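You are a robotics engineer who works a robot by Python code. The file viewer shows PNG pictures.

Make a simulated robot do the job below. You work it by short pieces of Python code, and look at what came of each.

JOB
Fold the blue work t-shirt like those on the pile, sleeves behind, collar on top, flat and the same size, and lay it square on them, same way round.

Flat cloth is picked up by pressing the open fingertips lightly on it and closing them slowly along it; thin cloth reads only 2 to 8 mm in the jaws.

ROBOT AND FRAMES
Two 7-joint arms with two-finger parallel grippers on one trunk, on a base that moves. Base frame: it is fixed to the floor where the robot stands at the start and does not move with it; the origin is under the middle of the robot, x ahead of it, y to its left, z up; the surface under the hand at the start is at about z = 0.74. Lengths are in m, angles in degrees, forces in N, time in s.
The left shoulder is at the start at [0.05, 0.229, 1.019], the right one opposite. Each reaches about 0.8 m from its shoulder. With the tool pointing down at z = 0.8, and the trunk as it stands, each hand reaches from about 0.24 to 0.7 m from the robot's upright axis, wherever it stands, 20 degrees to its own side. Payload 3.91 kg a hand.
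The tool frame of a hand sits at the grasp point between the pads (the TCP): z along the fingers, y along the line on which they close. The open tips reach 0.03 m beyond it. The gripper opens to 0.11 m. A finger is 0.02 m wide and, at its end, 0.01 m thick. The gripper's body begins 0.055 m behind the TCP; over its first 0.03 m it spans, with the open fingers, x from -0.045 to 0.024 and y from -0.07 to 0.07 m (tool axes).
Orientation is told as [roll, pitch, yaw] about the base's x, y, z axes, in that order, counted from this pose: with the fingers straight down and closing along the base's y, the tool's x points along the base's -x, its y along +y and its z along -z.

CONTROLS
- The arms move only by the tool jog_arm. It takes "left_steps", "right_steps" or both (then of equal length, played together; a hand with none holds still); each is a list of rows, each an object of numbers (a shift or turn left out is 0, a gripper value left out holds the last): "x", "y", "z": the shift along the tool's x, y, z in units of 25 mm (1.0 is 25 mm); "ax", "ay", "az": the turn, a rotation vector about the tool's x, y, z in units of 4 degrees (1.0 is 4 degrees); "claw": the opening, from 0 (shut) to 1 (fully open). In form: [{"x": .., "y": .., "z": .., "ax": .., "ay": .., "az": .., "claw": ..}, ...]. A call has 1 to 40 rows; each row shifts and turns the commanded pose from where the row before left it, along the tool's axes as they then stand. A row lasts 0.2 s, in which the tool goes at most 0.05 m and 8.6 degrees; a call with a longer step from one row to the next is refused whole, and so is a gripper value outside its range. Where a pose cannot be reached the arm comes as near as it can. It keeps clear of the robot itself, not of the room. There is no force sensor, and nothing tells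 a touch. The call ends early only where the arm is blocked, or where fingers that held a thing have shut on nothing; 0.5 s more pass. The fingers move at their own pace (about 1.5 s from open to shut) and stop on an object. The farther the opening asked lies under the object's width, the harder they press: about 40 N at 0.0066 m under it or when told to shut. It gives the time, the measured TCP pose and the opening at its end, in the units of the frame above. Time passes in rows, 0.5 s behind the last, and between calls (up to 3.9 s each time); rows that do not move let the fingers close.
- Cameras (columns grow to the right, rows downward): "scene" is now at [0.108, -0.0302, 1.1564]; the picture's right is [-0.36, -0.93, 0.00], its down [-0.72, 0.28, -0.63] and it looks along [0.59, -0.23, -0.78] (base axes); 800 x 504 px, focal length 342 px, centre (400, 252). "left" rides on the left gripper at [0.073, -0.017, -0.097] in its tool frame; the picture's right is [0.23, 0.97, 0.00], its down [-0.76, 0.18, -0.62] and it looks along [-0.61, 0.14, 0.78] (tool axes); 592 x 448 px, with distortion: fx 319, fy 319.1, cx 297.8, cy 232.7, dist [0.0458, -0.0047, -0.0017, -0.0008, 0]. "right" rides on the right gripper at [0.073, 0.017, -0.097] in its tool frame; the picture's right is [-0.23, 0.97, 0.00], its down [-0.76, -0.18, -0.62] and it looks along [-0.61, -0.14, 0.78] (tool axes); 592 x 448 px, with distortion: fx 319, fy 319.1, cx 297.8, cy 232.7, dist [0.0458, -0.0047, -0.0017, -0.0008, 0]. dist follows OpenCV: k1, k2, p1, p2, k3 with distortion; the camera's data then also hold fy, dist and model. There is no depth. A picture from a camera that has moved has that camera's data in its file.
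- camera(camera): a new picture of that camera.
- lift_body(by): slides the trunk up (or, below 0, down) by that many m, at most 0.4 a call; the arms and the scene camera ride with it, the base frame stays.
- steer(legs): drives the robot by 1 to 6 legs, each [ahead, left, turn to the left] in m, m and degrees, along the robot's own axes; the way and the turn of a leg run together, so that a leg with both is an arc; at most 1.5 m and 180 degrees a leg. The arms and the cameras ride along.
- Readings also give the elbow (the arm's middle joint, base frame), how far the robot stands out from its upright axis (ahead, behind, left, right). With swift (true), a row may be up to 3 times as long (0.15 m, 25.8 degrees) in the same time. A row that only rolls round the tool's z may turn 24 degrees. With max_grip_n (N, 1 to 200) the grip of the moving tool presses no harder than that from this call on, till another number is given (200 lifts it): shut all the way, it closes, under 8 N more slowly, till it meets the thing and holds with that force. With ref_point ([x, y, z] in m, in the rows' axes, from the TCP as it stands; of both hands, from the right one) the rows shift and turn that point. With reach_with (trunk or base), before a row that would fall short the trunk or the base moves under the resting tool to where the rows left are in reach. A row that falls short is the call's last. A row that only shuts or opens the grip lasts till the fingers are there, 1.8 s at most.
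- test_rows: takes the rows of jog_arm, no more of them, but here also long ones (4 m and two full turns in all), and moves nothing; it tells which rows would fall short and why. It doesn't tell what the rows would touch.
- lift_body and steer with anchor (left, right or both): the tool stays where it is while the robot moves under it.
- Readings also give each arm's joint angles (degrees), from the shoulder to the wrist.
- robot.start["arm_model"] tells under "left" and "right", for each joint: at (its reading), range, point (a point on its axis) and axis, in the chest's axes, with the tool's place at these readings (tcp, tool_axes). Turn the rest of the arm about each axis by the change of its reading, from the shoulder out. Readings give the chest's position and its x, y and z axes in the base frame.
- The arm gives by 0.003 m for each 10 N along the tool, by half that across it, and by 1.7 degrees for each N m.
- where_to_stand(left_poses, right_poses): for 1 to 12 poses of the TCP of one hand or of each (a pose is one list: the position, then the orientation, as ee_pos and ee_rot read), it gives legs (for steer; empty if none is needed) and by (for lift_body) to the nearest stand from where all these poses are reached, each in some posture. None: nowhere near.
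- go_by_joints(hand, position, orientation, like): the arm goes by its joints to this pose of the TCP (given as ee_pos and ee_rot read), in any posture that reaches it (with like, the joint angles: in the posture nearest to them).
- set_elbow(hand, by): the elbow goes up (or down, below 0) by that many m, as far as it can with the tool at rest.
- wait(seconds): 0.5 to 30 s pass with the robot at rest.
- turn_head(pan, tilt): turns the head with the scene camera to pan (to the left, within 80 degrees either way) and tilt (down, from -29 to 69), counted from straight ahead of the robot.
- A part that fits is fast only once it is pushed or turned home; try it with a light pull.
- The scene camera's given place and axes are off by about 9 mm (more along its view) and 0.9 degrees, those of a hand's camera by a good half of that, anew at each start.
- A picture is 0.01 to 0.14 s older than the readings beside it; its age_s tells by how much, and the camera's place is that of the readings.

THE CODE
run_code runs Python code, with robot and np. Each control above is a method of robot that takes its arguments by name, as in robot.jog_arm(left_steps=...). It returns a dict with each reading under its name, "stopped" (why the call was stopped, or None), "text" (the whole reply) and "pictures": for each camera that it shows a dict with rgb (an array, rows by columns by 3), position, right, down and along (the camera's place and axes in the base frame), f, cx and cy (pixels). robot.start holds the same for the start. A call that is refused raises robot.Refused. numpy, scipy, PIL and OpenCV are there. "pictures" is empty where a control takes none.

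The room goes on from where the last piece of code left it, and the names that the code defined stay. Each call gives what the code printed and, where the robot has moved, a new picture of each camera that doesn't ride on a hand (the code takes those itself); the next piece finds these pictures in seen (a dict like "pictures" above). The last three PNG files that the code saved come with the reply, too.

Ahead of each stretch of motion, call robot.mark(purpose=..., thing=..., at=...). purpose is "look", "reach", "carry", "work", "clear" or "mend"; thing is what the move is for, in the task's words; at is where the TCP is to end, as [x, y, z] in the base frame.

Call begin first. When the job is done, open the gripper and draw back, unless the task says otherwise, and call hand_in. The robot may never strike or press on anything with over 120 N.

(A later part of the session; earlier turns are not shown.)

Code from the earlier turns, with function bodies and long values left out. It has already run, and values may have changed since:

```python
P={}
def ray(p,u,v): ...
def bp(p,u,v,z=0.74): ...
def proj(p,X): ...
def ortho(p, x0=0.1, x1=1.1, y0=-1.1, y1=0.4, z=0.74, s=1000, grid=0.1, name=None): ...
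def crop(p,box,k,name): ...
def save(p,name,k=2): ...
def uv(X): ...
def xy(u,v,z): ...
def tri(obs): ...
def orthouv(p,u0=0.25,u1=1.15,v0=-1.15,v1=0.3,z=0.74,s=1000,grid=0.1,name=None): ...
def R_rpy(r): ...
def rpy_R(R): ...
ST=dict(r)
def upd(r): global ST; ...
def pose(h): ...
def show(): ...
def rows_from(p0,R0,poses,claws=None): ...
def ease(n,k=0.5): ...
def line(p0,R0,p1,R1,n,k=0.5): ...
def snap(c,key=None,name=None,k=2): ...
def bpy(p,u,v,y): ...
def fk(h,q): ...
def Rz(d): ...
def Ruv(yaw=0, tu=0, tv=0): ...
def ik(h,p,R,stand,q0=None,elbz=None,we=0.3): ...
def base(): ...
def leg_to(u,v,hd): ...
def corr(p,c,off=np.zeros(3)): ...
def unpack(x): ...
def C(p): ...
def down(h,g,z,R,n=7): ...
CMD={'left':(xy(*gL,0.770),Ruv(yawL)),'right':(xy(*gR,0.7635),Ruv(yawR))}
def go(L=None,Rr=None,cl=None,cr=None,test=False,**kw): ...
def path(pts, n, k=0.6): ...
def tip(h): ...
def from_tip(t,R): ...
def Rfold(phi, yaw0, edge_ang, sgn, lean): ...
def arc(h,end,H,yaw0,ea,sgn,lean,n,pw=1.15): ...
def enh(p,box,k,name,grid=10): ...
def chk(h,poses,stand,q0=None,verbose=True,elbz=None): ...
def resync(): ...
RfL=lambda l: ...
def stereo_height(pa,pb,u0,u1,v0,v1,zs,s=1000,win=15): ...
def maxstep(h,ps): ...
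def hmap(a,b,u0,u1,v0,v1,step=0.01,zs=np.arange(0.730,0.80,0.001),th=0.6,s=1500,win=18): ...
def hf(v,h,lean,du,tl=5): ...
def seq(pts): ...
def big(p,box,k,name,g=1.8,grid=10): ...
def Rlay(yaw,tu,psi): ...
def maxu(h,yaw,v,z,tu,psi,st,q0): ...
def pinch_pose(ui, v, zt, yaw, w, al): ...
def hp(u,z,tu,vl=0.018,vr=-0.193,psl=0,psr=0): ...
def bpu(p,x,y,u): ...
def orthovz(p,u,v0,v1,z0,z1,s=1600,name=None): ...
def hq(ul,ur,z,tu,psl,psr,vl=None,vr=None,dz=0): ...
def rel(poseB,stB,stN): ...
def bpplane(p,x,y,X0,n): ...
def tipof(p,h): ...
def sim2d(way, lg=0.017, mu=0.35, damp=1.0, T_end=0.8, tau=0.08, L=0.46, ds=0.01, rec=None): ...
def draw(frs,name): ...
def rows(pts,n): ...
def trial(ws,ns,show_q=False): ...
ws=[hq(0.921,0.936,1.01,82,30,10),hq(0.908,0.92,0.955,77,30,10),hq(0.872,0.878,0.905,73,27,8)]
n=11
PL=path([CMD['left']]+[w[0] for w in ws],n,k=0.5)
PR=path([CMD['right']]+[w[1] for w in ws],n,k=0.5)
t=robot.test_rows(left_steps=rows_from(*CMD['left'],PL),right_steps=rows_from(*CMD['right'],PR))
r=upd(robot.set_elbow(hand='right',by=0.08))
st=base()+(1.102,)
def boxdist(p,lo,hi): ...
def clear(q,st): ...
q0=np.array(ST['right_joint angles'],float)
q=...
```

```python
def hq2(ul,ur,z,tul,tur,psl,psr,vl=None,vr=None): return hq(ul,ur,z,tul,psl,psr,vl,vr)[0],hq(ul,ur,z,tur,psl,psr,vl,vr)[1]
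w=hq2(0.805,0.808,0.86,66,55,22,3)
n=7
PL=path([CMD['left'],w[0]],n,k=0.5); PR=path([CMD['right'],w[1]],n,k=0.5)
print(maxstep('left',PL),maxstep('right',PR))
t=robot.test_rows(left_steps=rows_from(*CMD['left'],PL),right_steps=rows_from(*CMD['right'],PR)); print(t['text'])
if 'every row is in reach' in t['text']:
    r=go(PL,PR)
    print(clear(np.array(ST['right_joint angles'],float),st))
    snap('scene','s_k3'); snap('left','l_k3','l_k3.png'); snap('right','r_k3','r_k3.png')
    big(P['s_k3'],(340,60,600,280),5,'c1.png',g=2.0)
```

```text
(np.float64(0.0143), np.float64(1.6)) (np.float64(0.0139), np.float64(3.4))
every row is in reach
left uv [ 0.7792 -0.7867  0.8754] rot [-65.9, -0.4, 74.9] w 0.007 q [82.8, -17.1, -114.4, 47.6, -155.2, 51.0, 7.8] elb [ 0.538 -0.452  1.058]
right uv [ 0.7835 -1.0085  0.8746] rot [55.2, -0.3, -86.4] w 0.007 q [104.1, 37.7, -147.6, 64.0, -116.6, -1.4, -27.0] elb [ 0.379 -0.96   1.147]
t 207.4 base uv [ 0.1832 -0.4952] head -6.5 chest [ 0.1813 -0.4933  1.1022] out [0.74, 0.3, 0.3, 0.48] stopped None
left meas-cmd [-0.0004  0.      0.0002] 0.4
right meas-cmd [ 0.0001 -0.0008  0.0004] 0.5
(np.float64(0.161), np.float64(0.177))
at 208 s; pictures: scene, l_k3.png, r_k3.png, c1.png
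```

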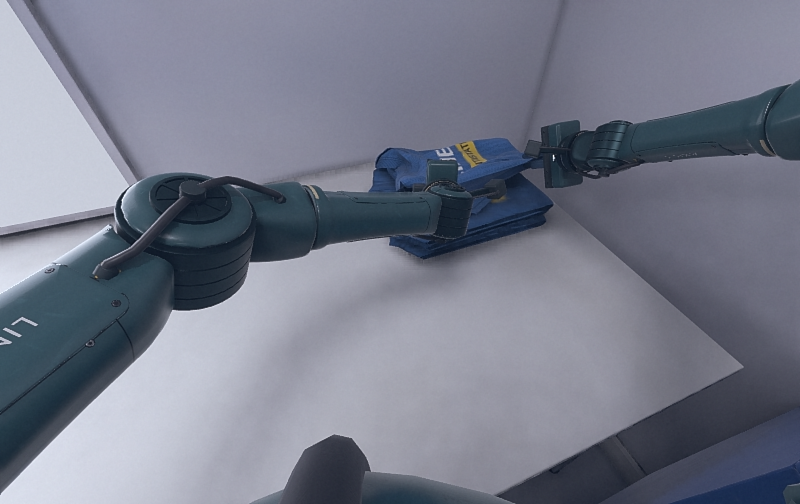

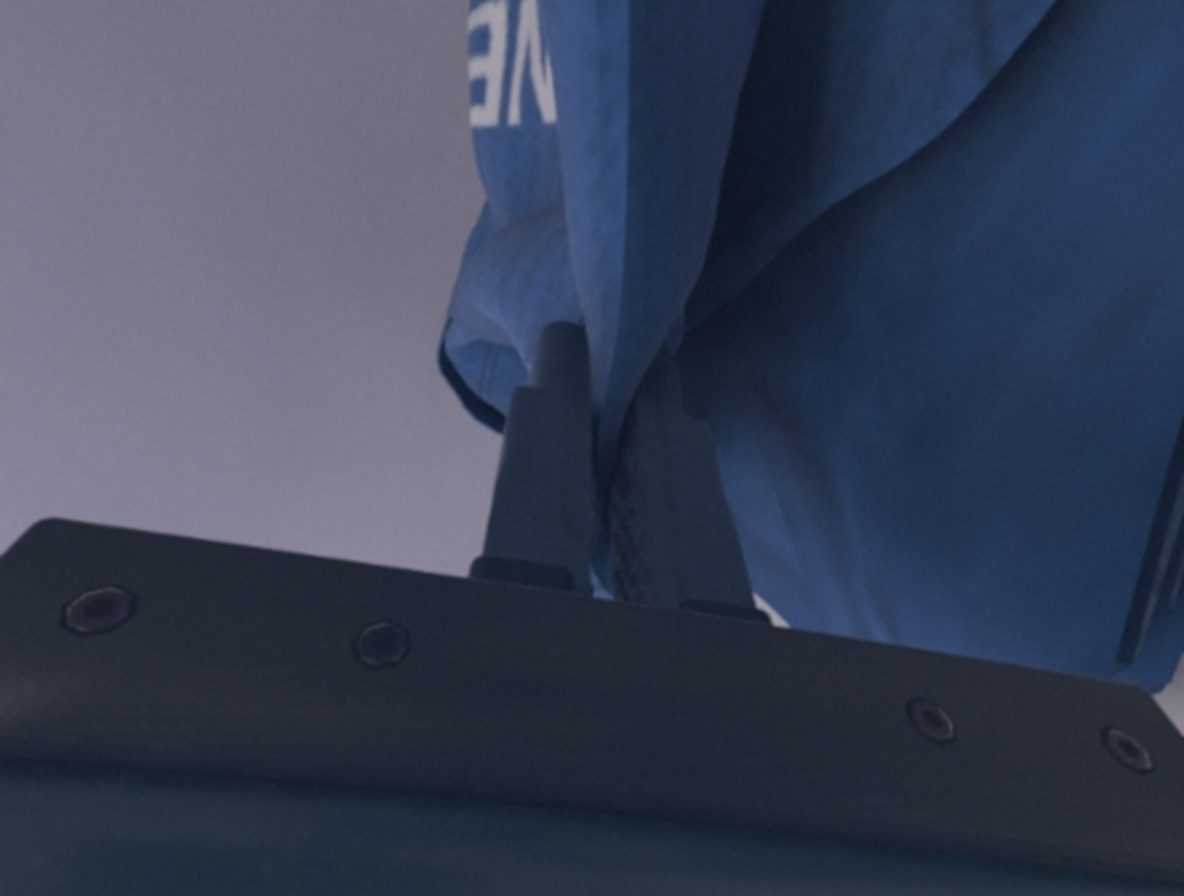

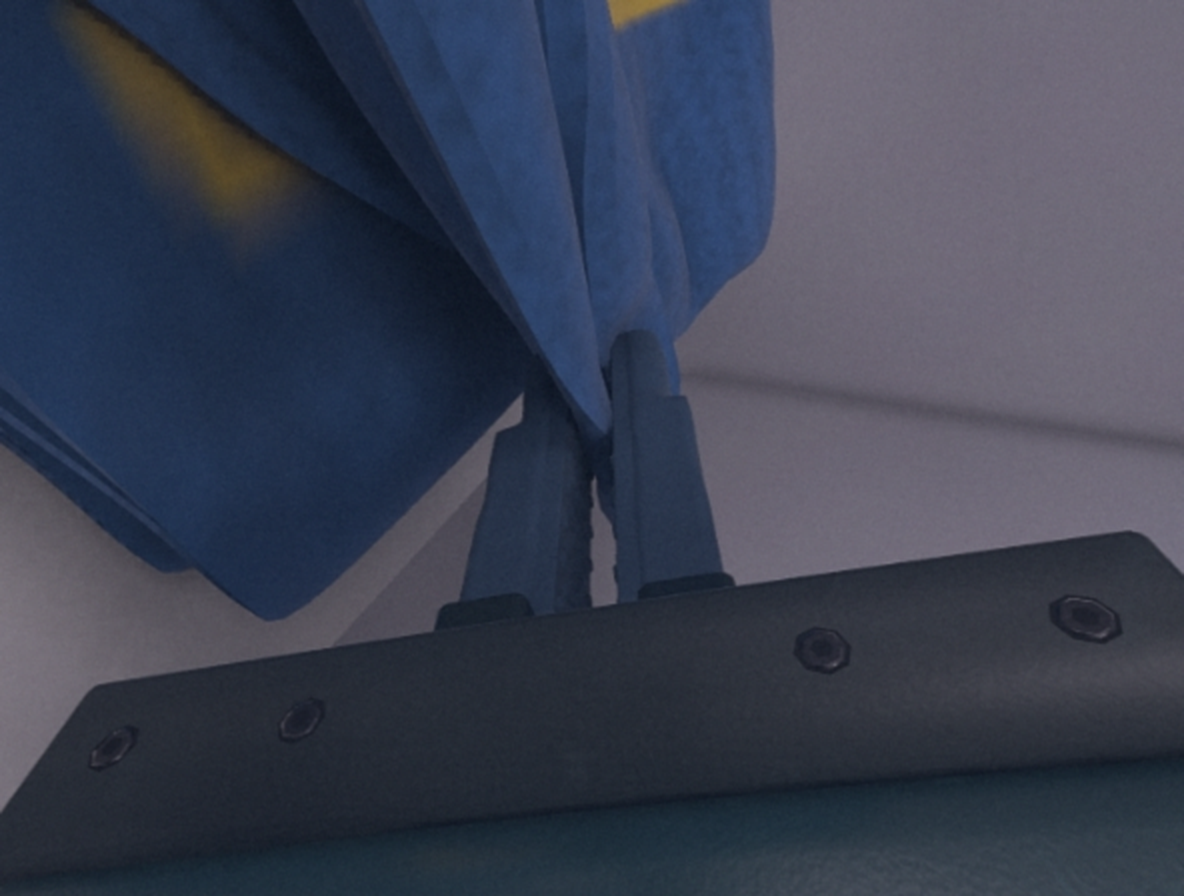

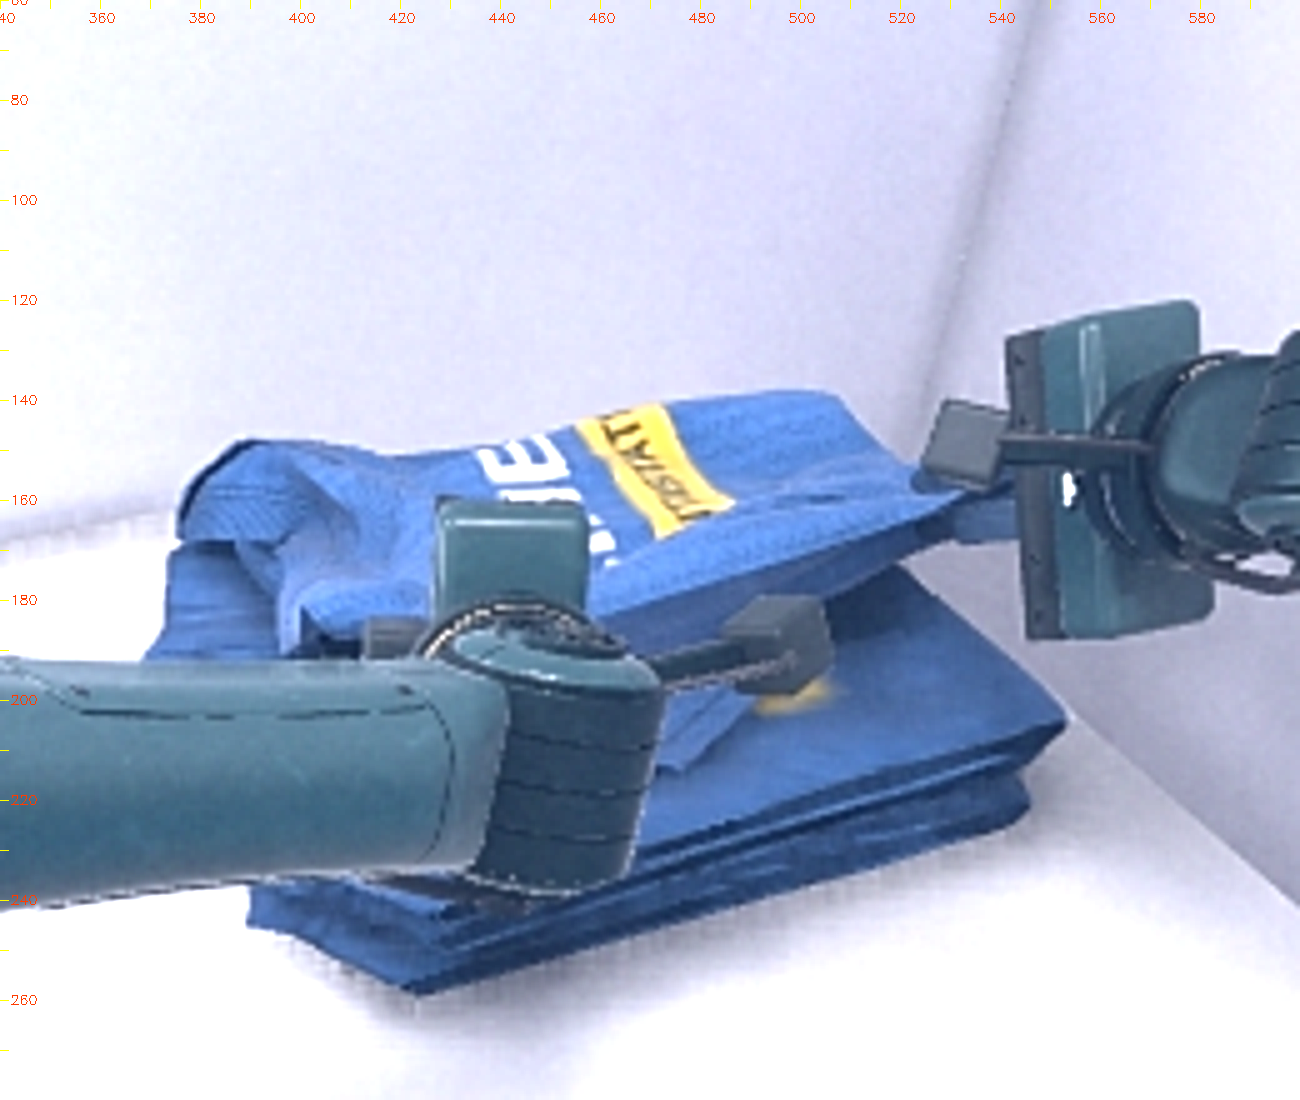

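```python
w=hq2(0.772,0.777,0.822,64,55,19,3)
n=5
PL=path([CMD['left'],w[0]],n,k=0.5); PR=path([CMD['right'],w[1]],n,k=0.5)
t=robot.test_rows(left_steps=rows_from(*CMD['left'],PL),right_steps=rows_from(*CMD['right'],PR)); print(t['text'])
if 'every row is in reach' in t['text']:
    r=go(PL,PR)
    print(clear(np.array(ST['right_joint angles'],float),st))
    snap('scene','s_k4'); snap('left','l_k4','l_k4.png'); snap('right','r_k4','r_k4.png')
    big(P['s_k4'],(340,100,600,280),6,'c1.png',g=1.9)
```

```text
every row is in reach
left uv [ 0.7465 -0.7884  0.8386] rot [-63.8, -0.3, 77.8] w 0.007 q [79.0, -19.4, -115.6, 48.5, -156.3, 56.7, 11.4] elb [ 0.527 -0.462  1.038]
right uv [ 0.7529 -1.0077  0.8356] rot [55.0, -0.2, -86.3] w 0.007 q [94.4, 47.5, -130.8, 69.7, -144.8, 5.1, -13.9] elb [ 0.344 -0.99   1.106]
t 208.9 base uv [ 0.1832 -0.4952] head -6.5 chest [ 0.1813 -0.4933  1.1019] out [0.71, 0.3, 0.3, 0.52] stopped None
left meas-cmd [-0.     -0.0001  0.0004] 0.4
right meas-cmd [ 0.0004  0.     -0.0006] 0.4
(np.float64(0.146), np.float64(0.138))
at 209 s; pictures: scene, l_k4.png, r_k4.png, c1.png
```

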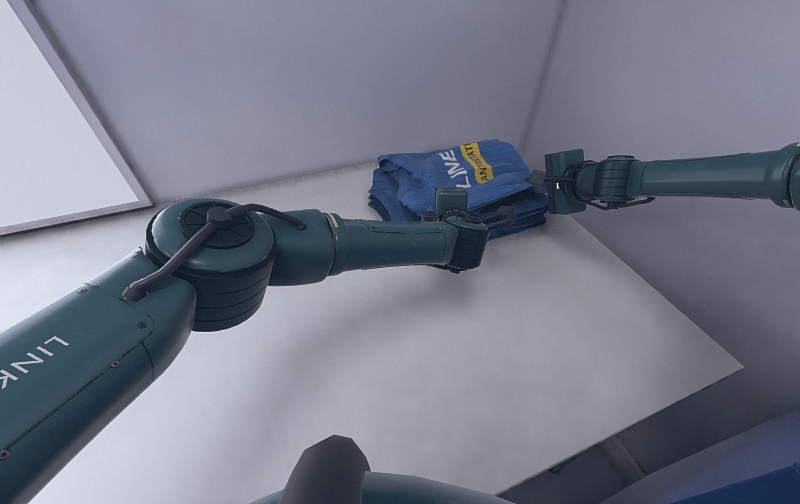

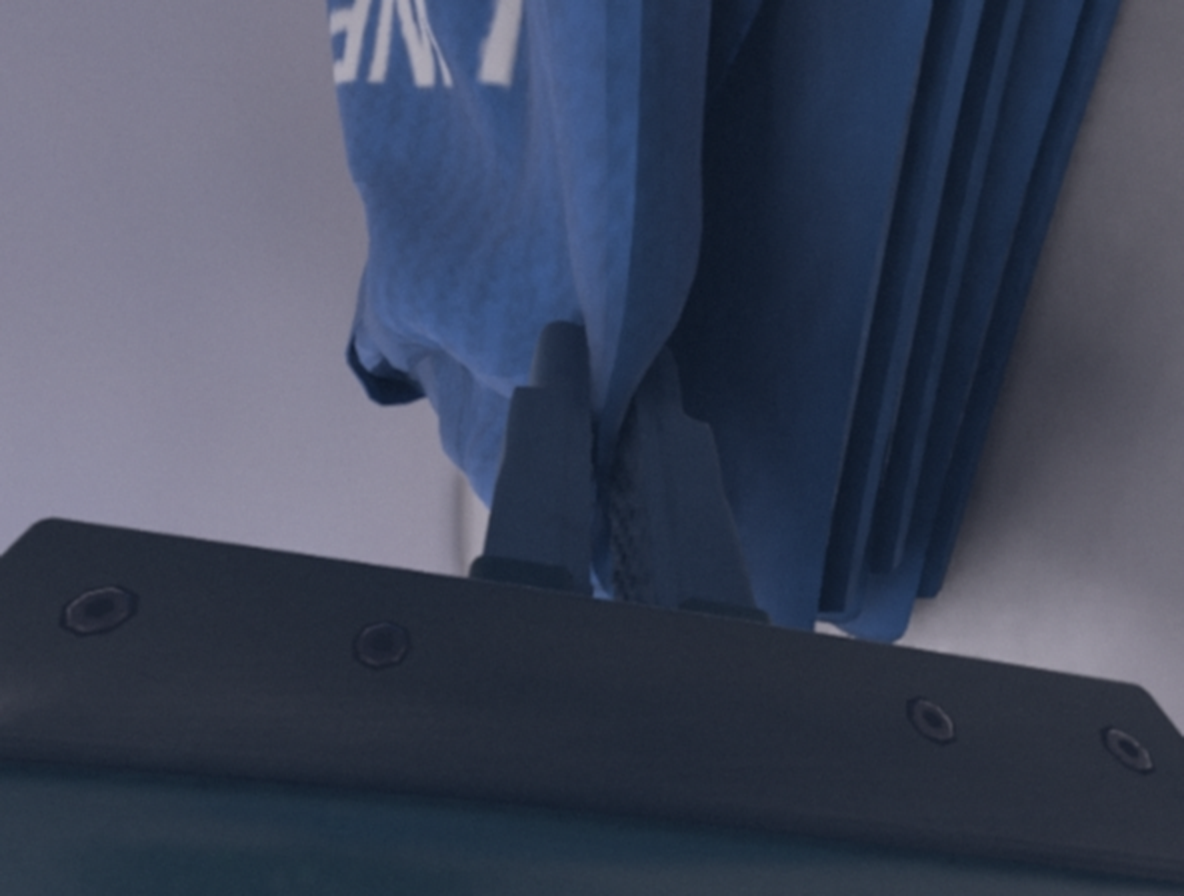

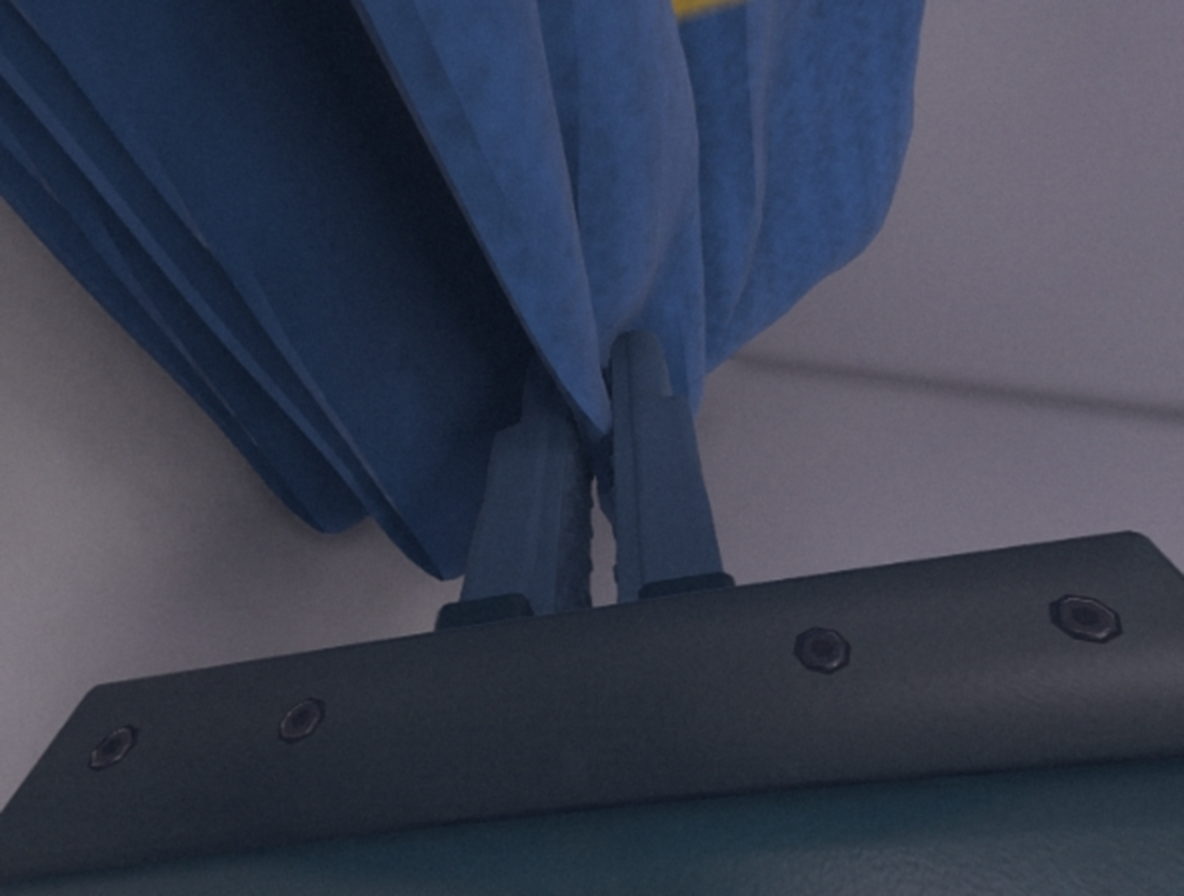

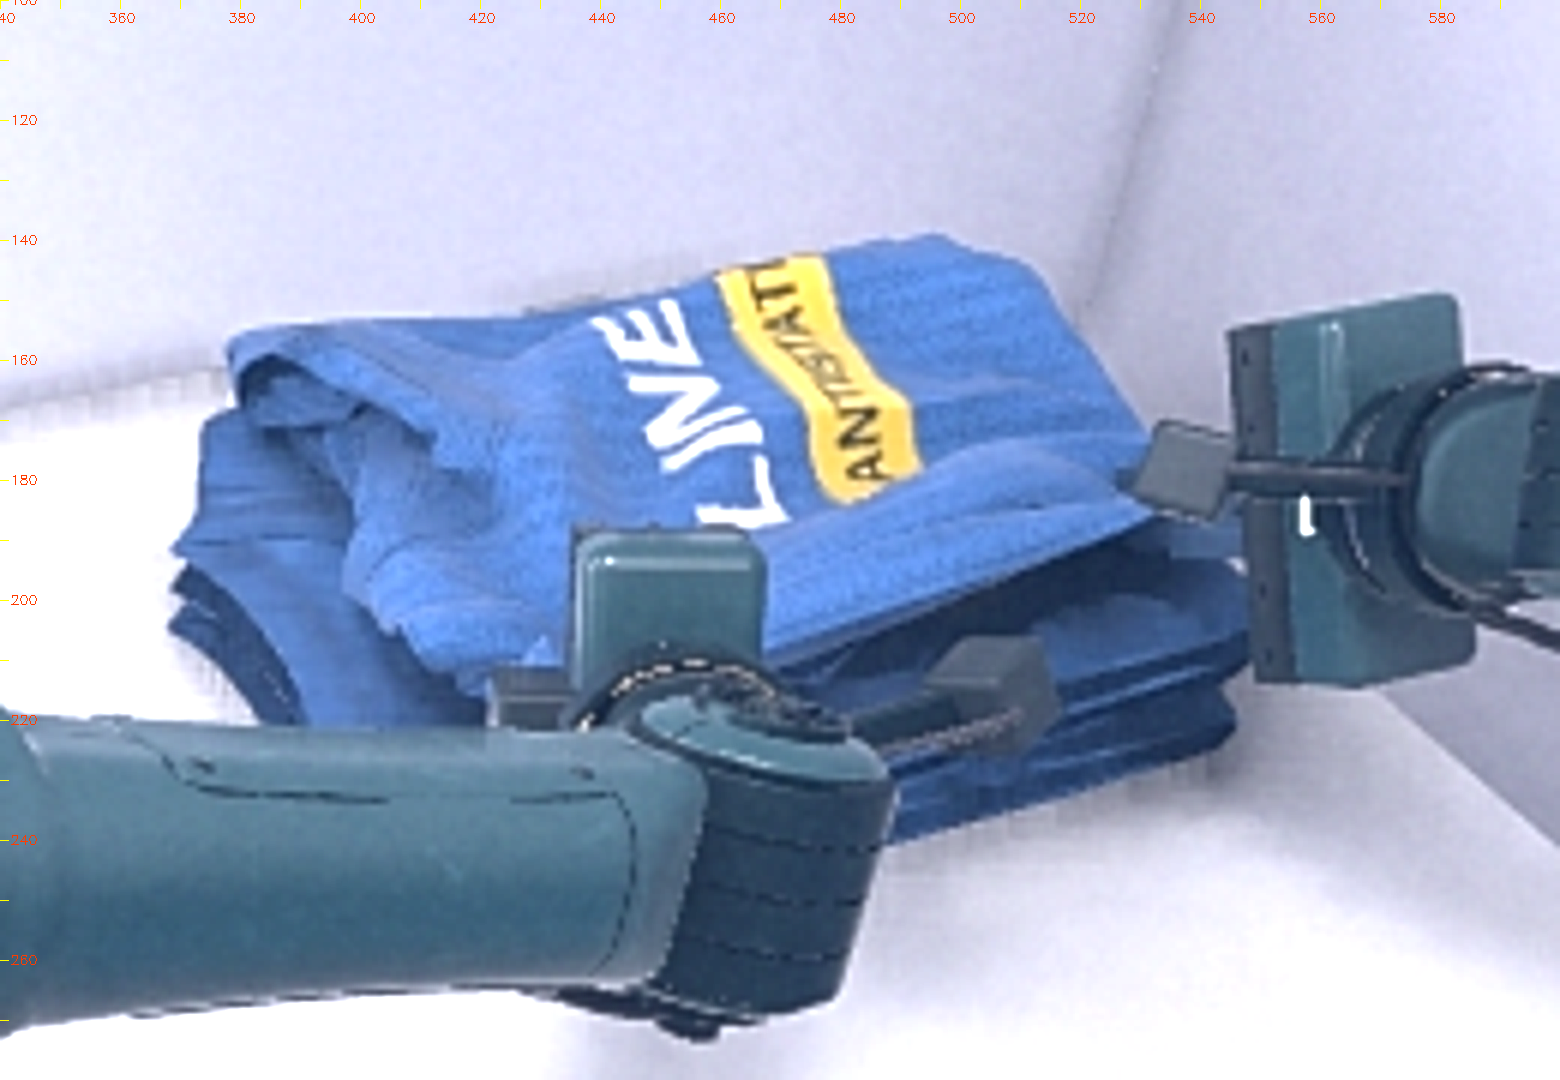

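```python
S=C(P['s_k4']);Lc=C(P['l_k4']);Rc=C(P['r_k4'])
for n,a,b,cam in [('E top',(438.5,152.5),(167.5,41.5),Lc),('N top1',(447.5,172),(208,42),Lc),('I top',(450.5,176.5),(224,43),Lc),('L top',(456,185),(241,42),Lc),('far collar arch',(377.5,158),(175,180),Lc),('arch low',(380,171),(192,202),Lc),('F far top',(496,139),(456,64),Rc),('F far2',(512,145),(433,127),Rc),('yellow',(493,177.5),(339,11),Rc)]:
    X,e=tri([(S,*a),(cam,*b)]); print(n,uv(X).round(3),e)
print(uv(Lc['position']).round(3),uv(Rc['position']).round(3))
big(P['l_k4'],(150,0,330,270),5,'c1.png',g=2.2)
big(P['s_k4'],(360,135,460,235),12,'c2.png',g=2.0)
```

```text
E top [ 0.911 -0.859  0.853] [array([ 1., -1.]), array([3.4, 4.4])]
N top1 [ 0.852 -0.854  0.84 ] [array([ 1.2, -1.4]), array([5.2, 6.7])]
I top [ 0.839 -0.854  0.836] [array([ 0.8, -1. ]), array([3.7, 4.6])]
L top [ 0.806 -0.85   0.838] [array([ 1. , -1.4]), array([5.7, 6.8])]
far collar arch [ 0.978 -0.744  0.837] [array([ 2.9, -5.3]), array([11.7,  8.9])]
arch low [ 0.935 -0.734  0.83 ] [array([ 2.5, -5.5]), array([12.4,  8.4])]
F far top [ 0.932 -1.018  0.842] [array([-0.6,  0.6]), array([2.1, 1.7])]
F far2 [ 0.906 -1.048  0.836] [array([-0.2,  0.1]), array([0.5, 0.6])]
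yellow [ 0.831 -0.955  0.816] [array([ 0.2, -1.4]), array([-6.6, -0.1])]
[ 0.649 -0.827  0.896] [ 0.687 -0.931  0.905]
at 209 s; pictures: c1.png, c2.png
```

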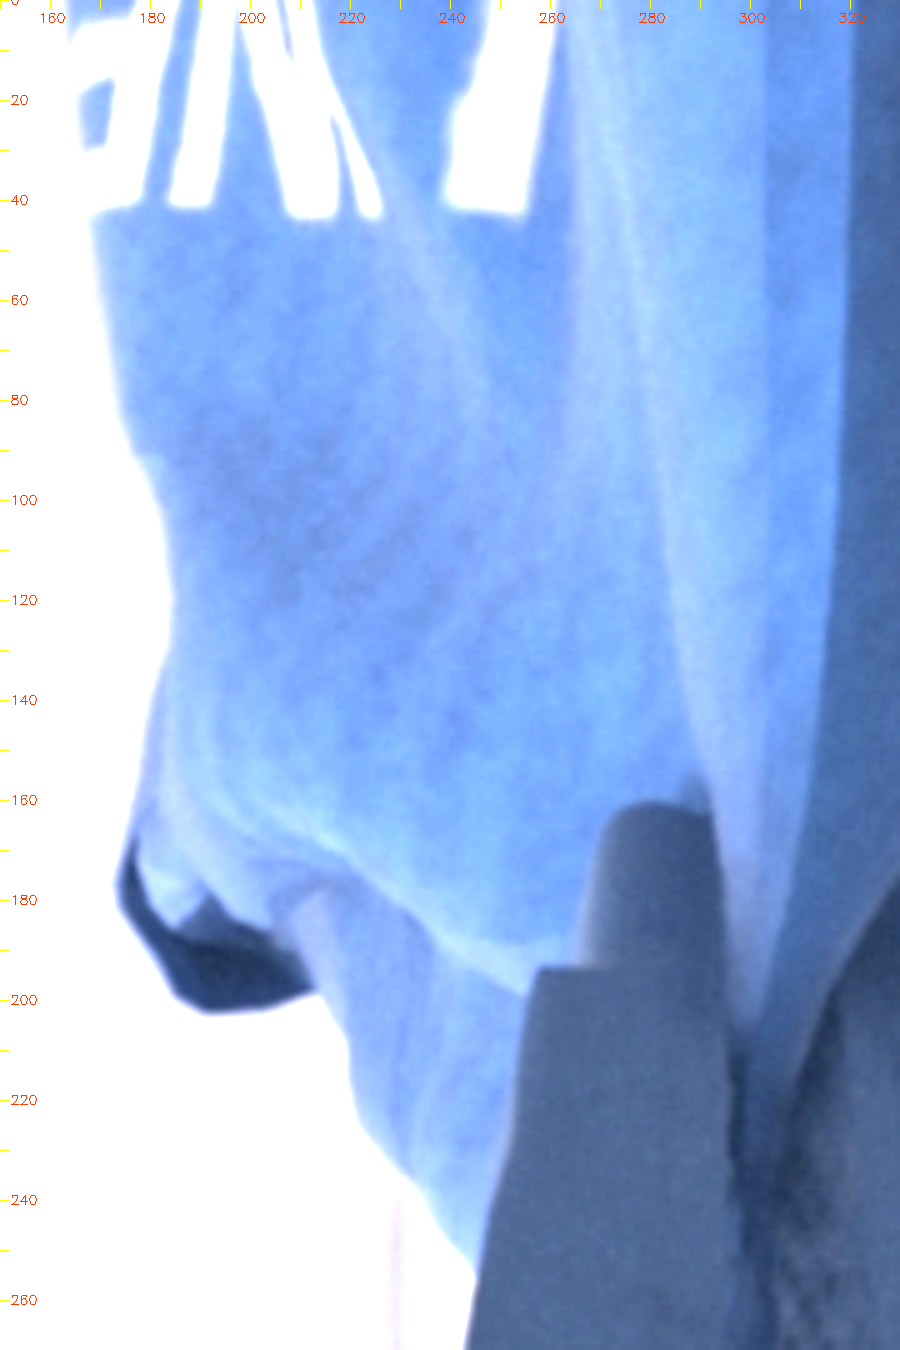

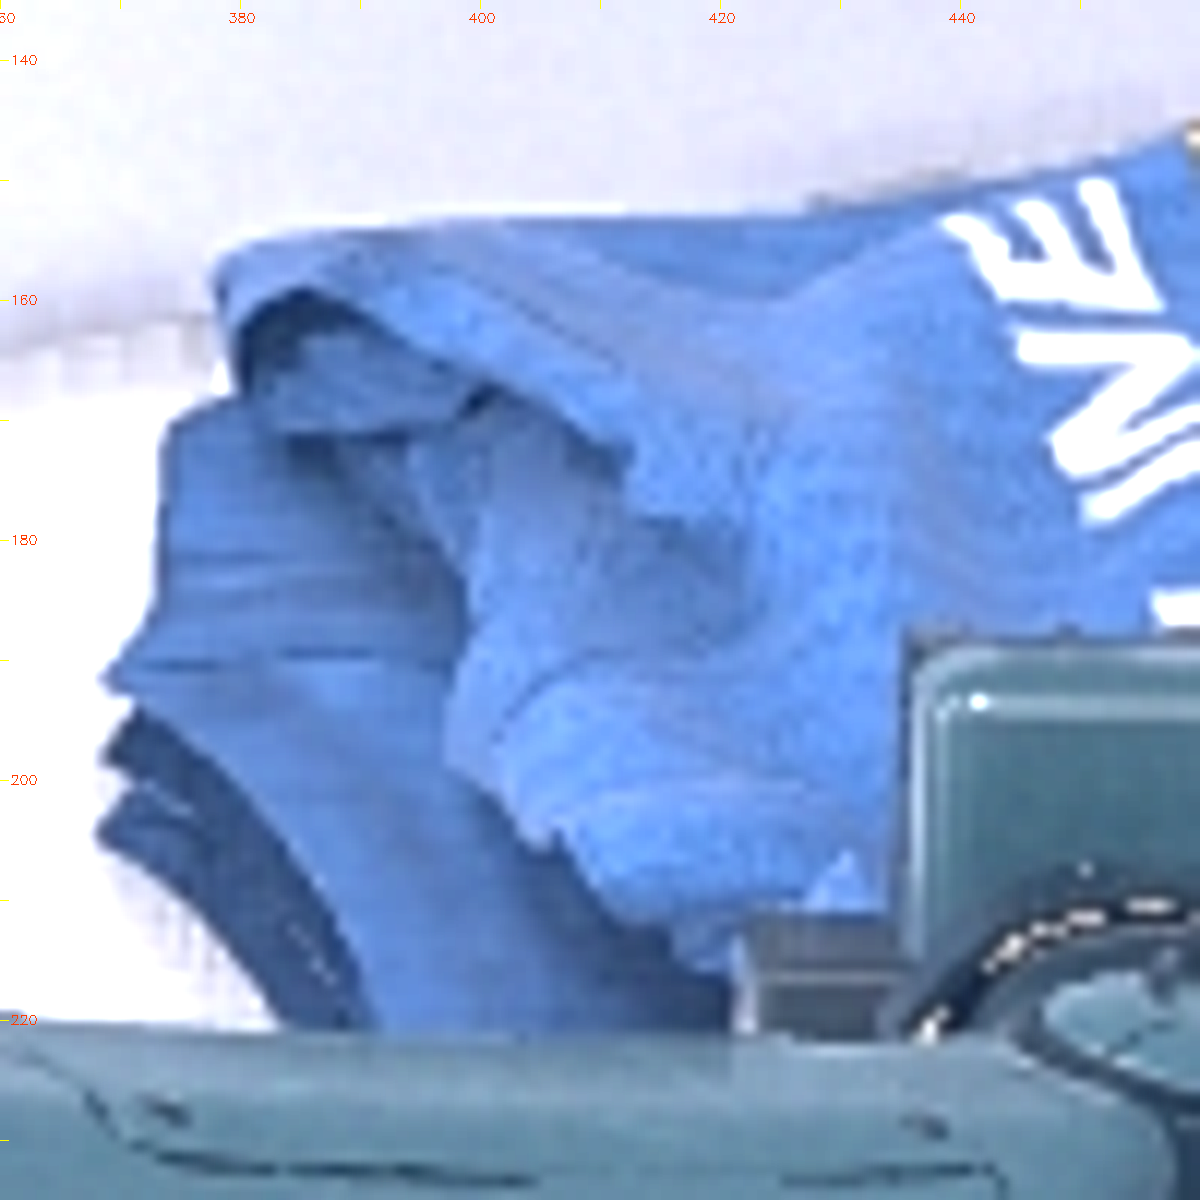

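```python
w=hq2(0.745,0.755,0.811,64,55,16,3)
n=4
PL=path([CMD['left'],w[0]],n,k=0.5); PR=path([CMD['right'],w[1]],n,k=0.5)
t=robot.test_rows(left_steps=rows_from(*CMD['left'],PL),right_steps=rows_from(*CMD['right'],PR)); print(t['text'])
if 'every row is in reach' in t['text']:
    r=go(PL,PR)
    print(clear(np.array(ST['right_joint angles'],float),st))
    snap('scene','s_k5'); snap('left','l_k5','l_k5.png'); snap('right','r_k5','r_k5.png')
    big(P['s_k5'],(340,100,600,280),6,'c1.png',g=1.9)
```

```text
every row is in reach
left uv [ 0.7196 -0.7886  0.8277] rot [-63.8, -0.3, 80.7] w 0.007 q [77.4, -21.1, -116.2, 50.6, -157.2, 62.9, 14.7] elb [ 0.52  -0.469  1.033]
right uv [ 0.7309 -1.0077  0.8255] rot [55.1, -0.2, -86.3] w 0.007 q [87.4, 53.9, -119.2, 74.6, -141.4, 9.0, -26.2] elb [ 0.315 -1.006  1.084]
t 210.6 base uv [ 0.1832 -0.4952] head -6.5 chest [ 0.1815 -0.493   1.1031] out [0.69, 0.3, 0.3, 0.54] stopped None
left meas-cmd [0.0005 0.001  0.0005] 0.5
right meas-cmd [0.0005 0.     0.0003] 0.4
(np.float64(0.133), np.float64(0.111))
at 211 s; pictures: scene, l_k5.png, r_k5.png, c1.png
```

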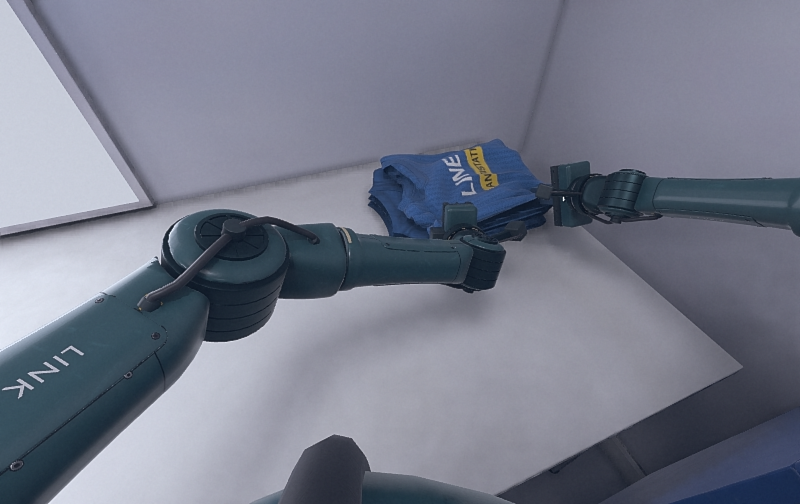

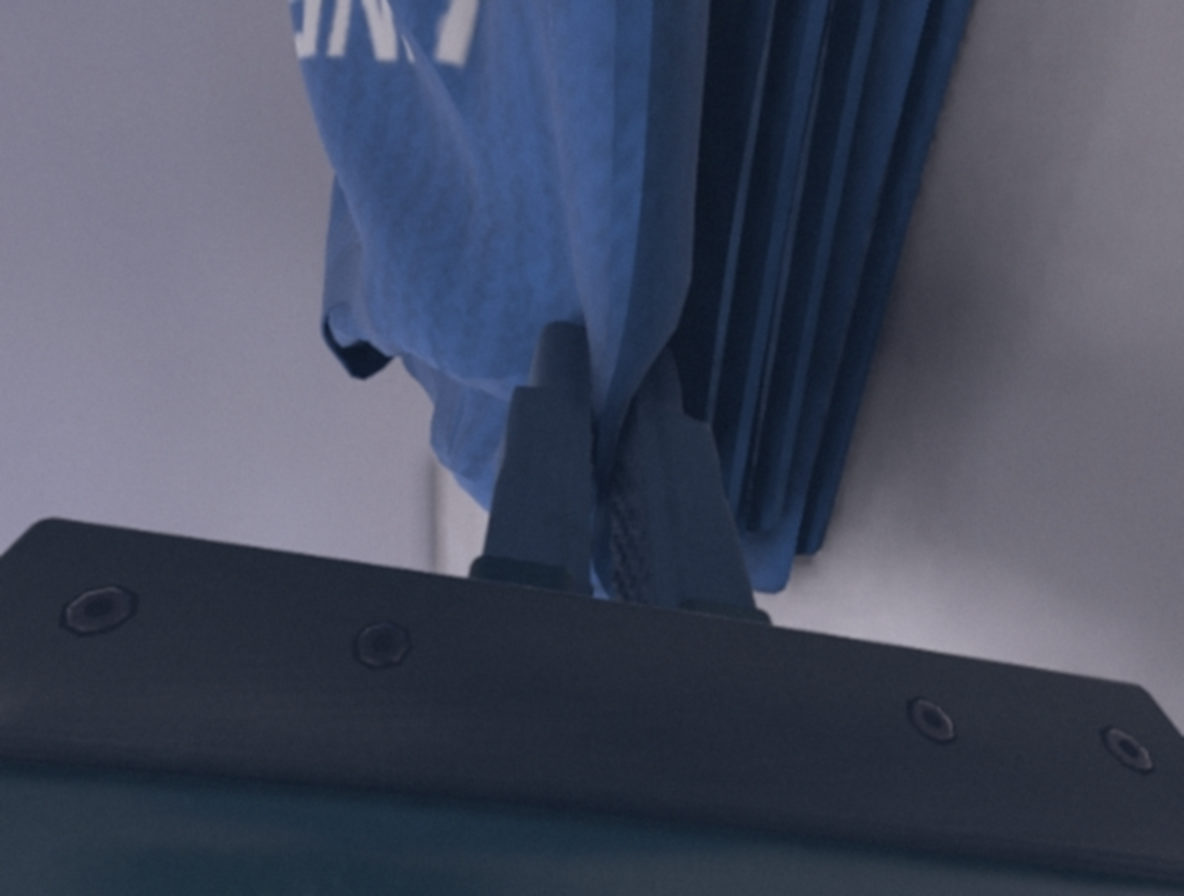

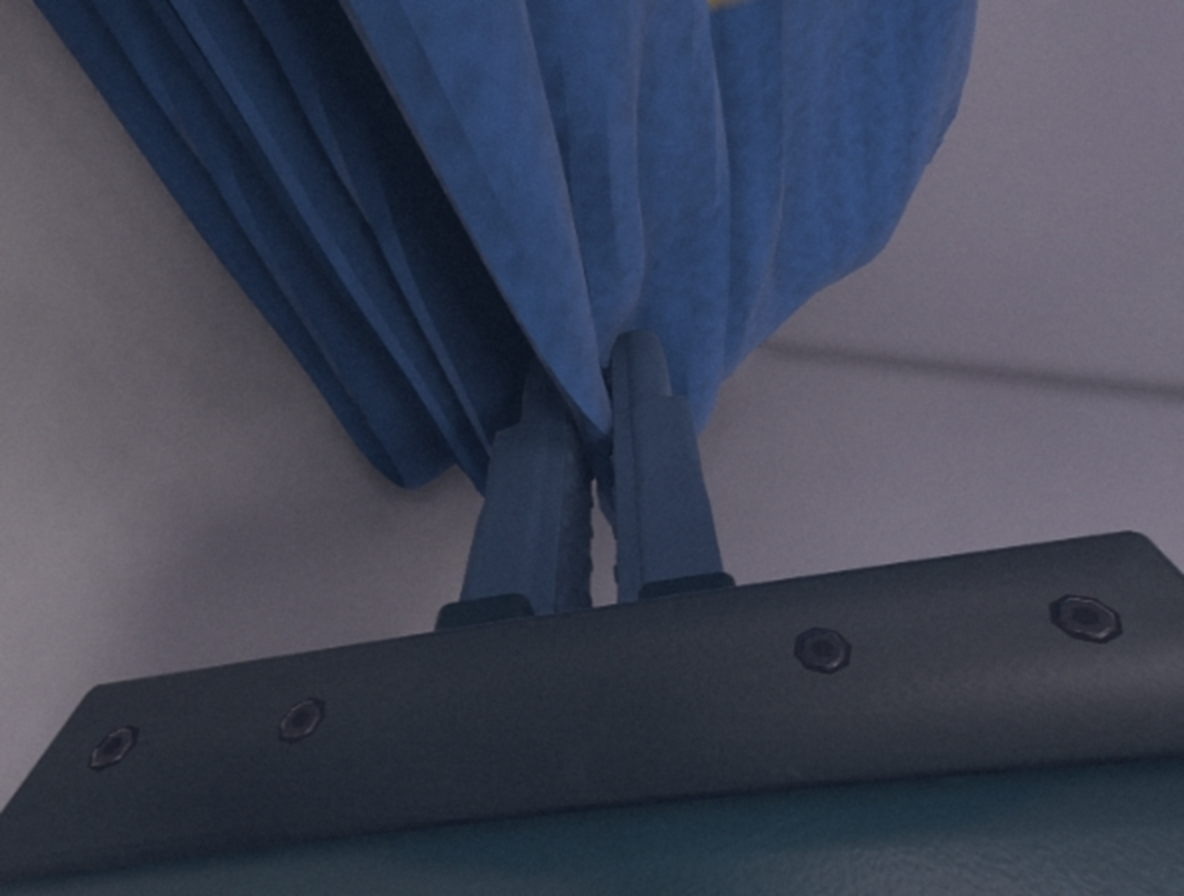

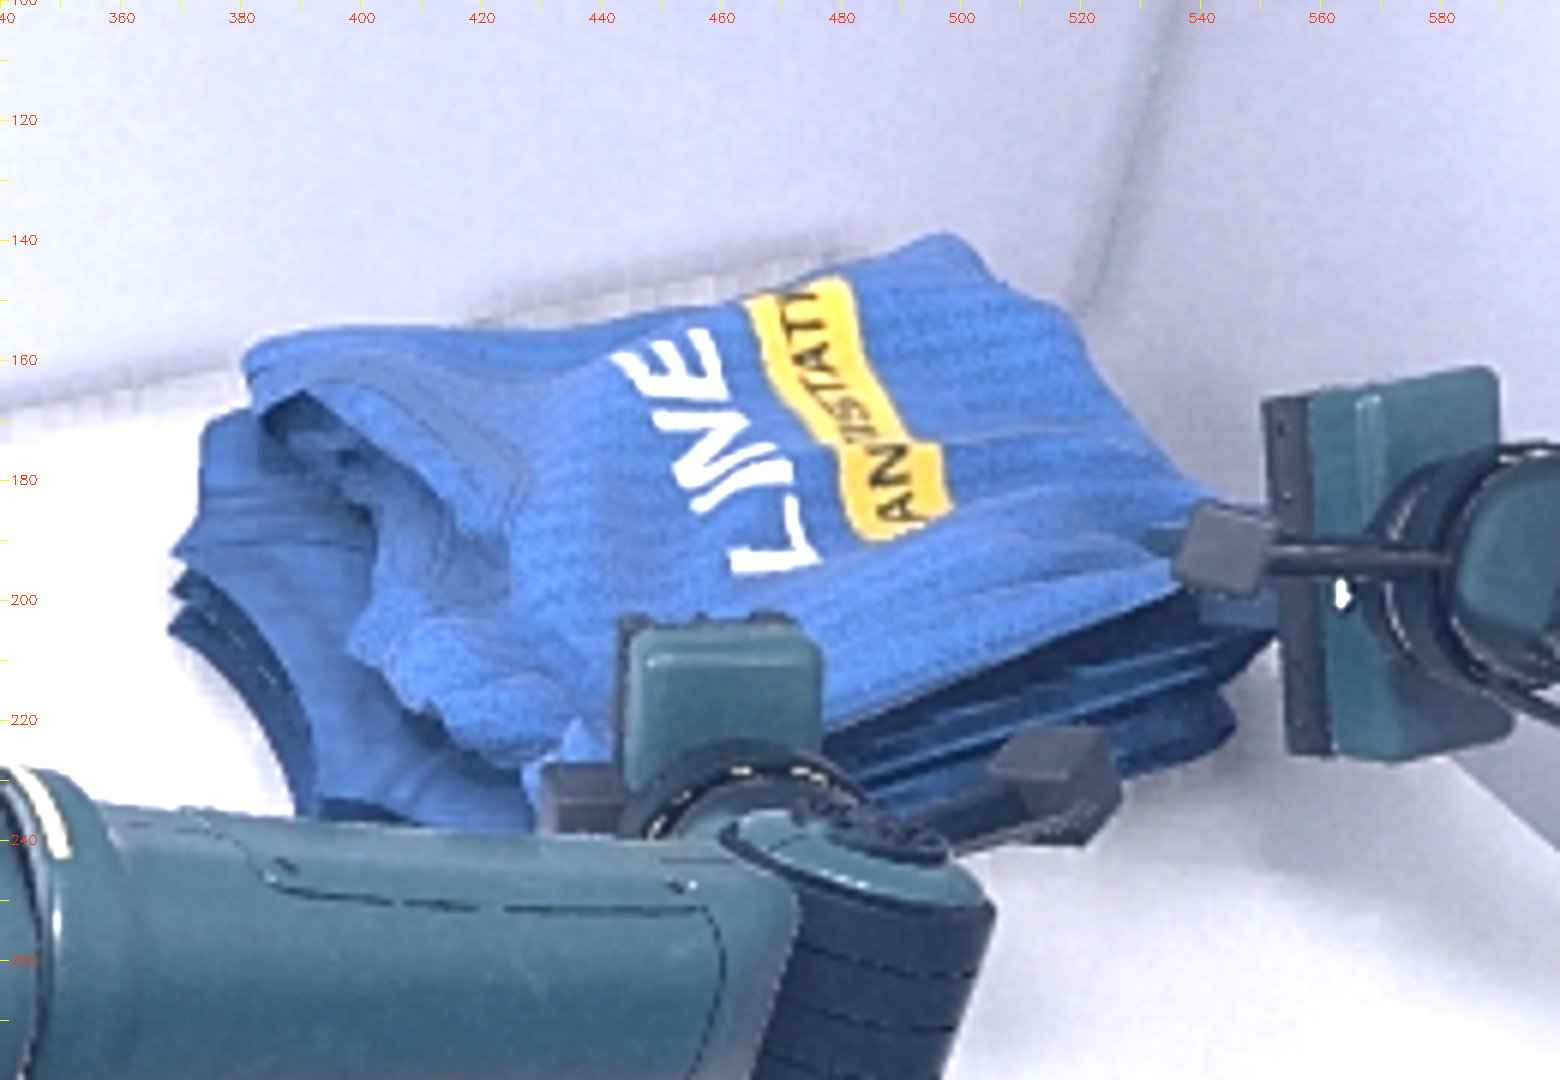

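```python
big(P['l_k5'],(130,0,430,310),4,'c1.png',g=2.2)
big(P['r_k5'],(150,0,500,260),4,'c2.png',g=2.2)
S=C(P['s_k5']);Lc=C(P['l_k5']);Rc=C(P['r_k5'])
for n,a,b,cam in [('E top',(442,158),(150,28),Lc),('N top1',(451.5,179.5),(189,30),Lc),('I top',(455,184),(205,31),Lc),('L top',(461.5,191.5),(219,31),Lc),('L top2',(462,195.5),(230,33),Lc),('pile neck far',(368.5,192),(215.5,222),Lc),('F far top',(497,138.5),(487,25),Rc),('F far2',(517,152),(443,124),Rc)]:
    X,e=tri([(S,*a),(cam,*b)]); print(n,uv(X).round(3),e)
```

```text
E top [ 0.889 -0.857  0.852] [array([ 0.9, -0.8]), array([3.1, 4.1])]
N top1 [ 0.827 -0.852  0.839] [array([ 1.6, -1.7]), array([6.5, 8.8])]
I top [ 0.814 -0.853  0.835] [array([ 1. , -1.2]), array([4.6, 6.1])]
L top [ 0.784 -0.851  0.837] [array([ 0.9, -1. ]), array([4.4, 5.8])]
L top2 [ 0.776 -0.849  0.834] [array([ 1.2, -1.5]), array([6.3, 8.2])]
pile neck far [ 0.918 -0.699  0.795] [array([ 1.8, -5.3]), array([10.4,  6.6])]
F far top [ 0.913 -1.002  0.852] [array([-2.3,  2.6]), array([9.8, 7.4])]
F far2 [ 0.877 -1.043  0.834] [array([-0.4,  0.3]), array([1. , 1.2])]
at 211 s; pictures: c1.png, c2.png
```

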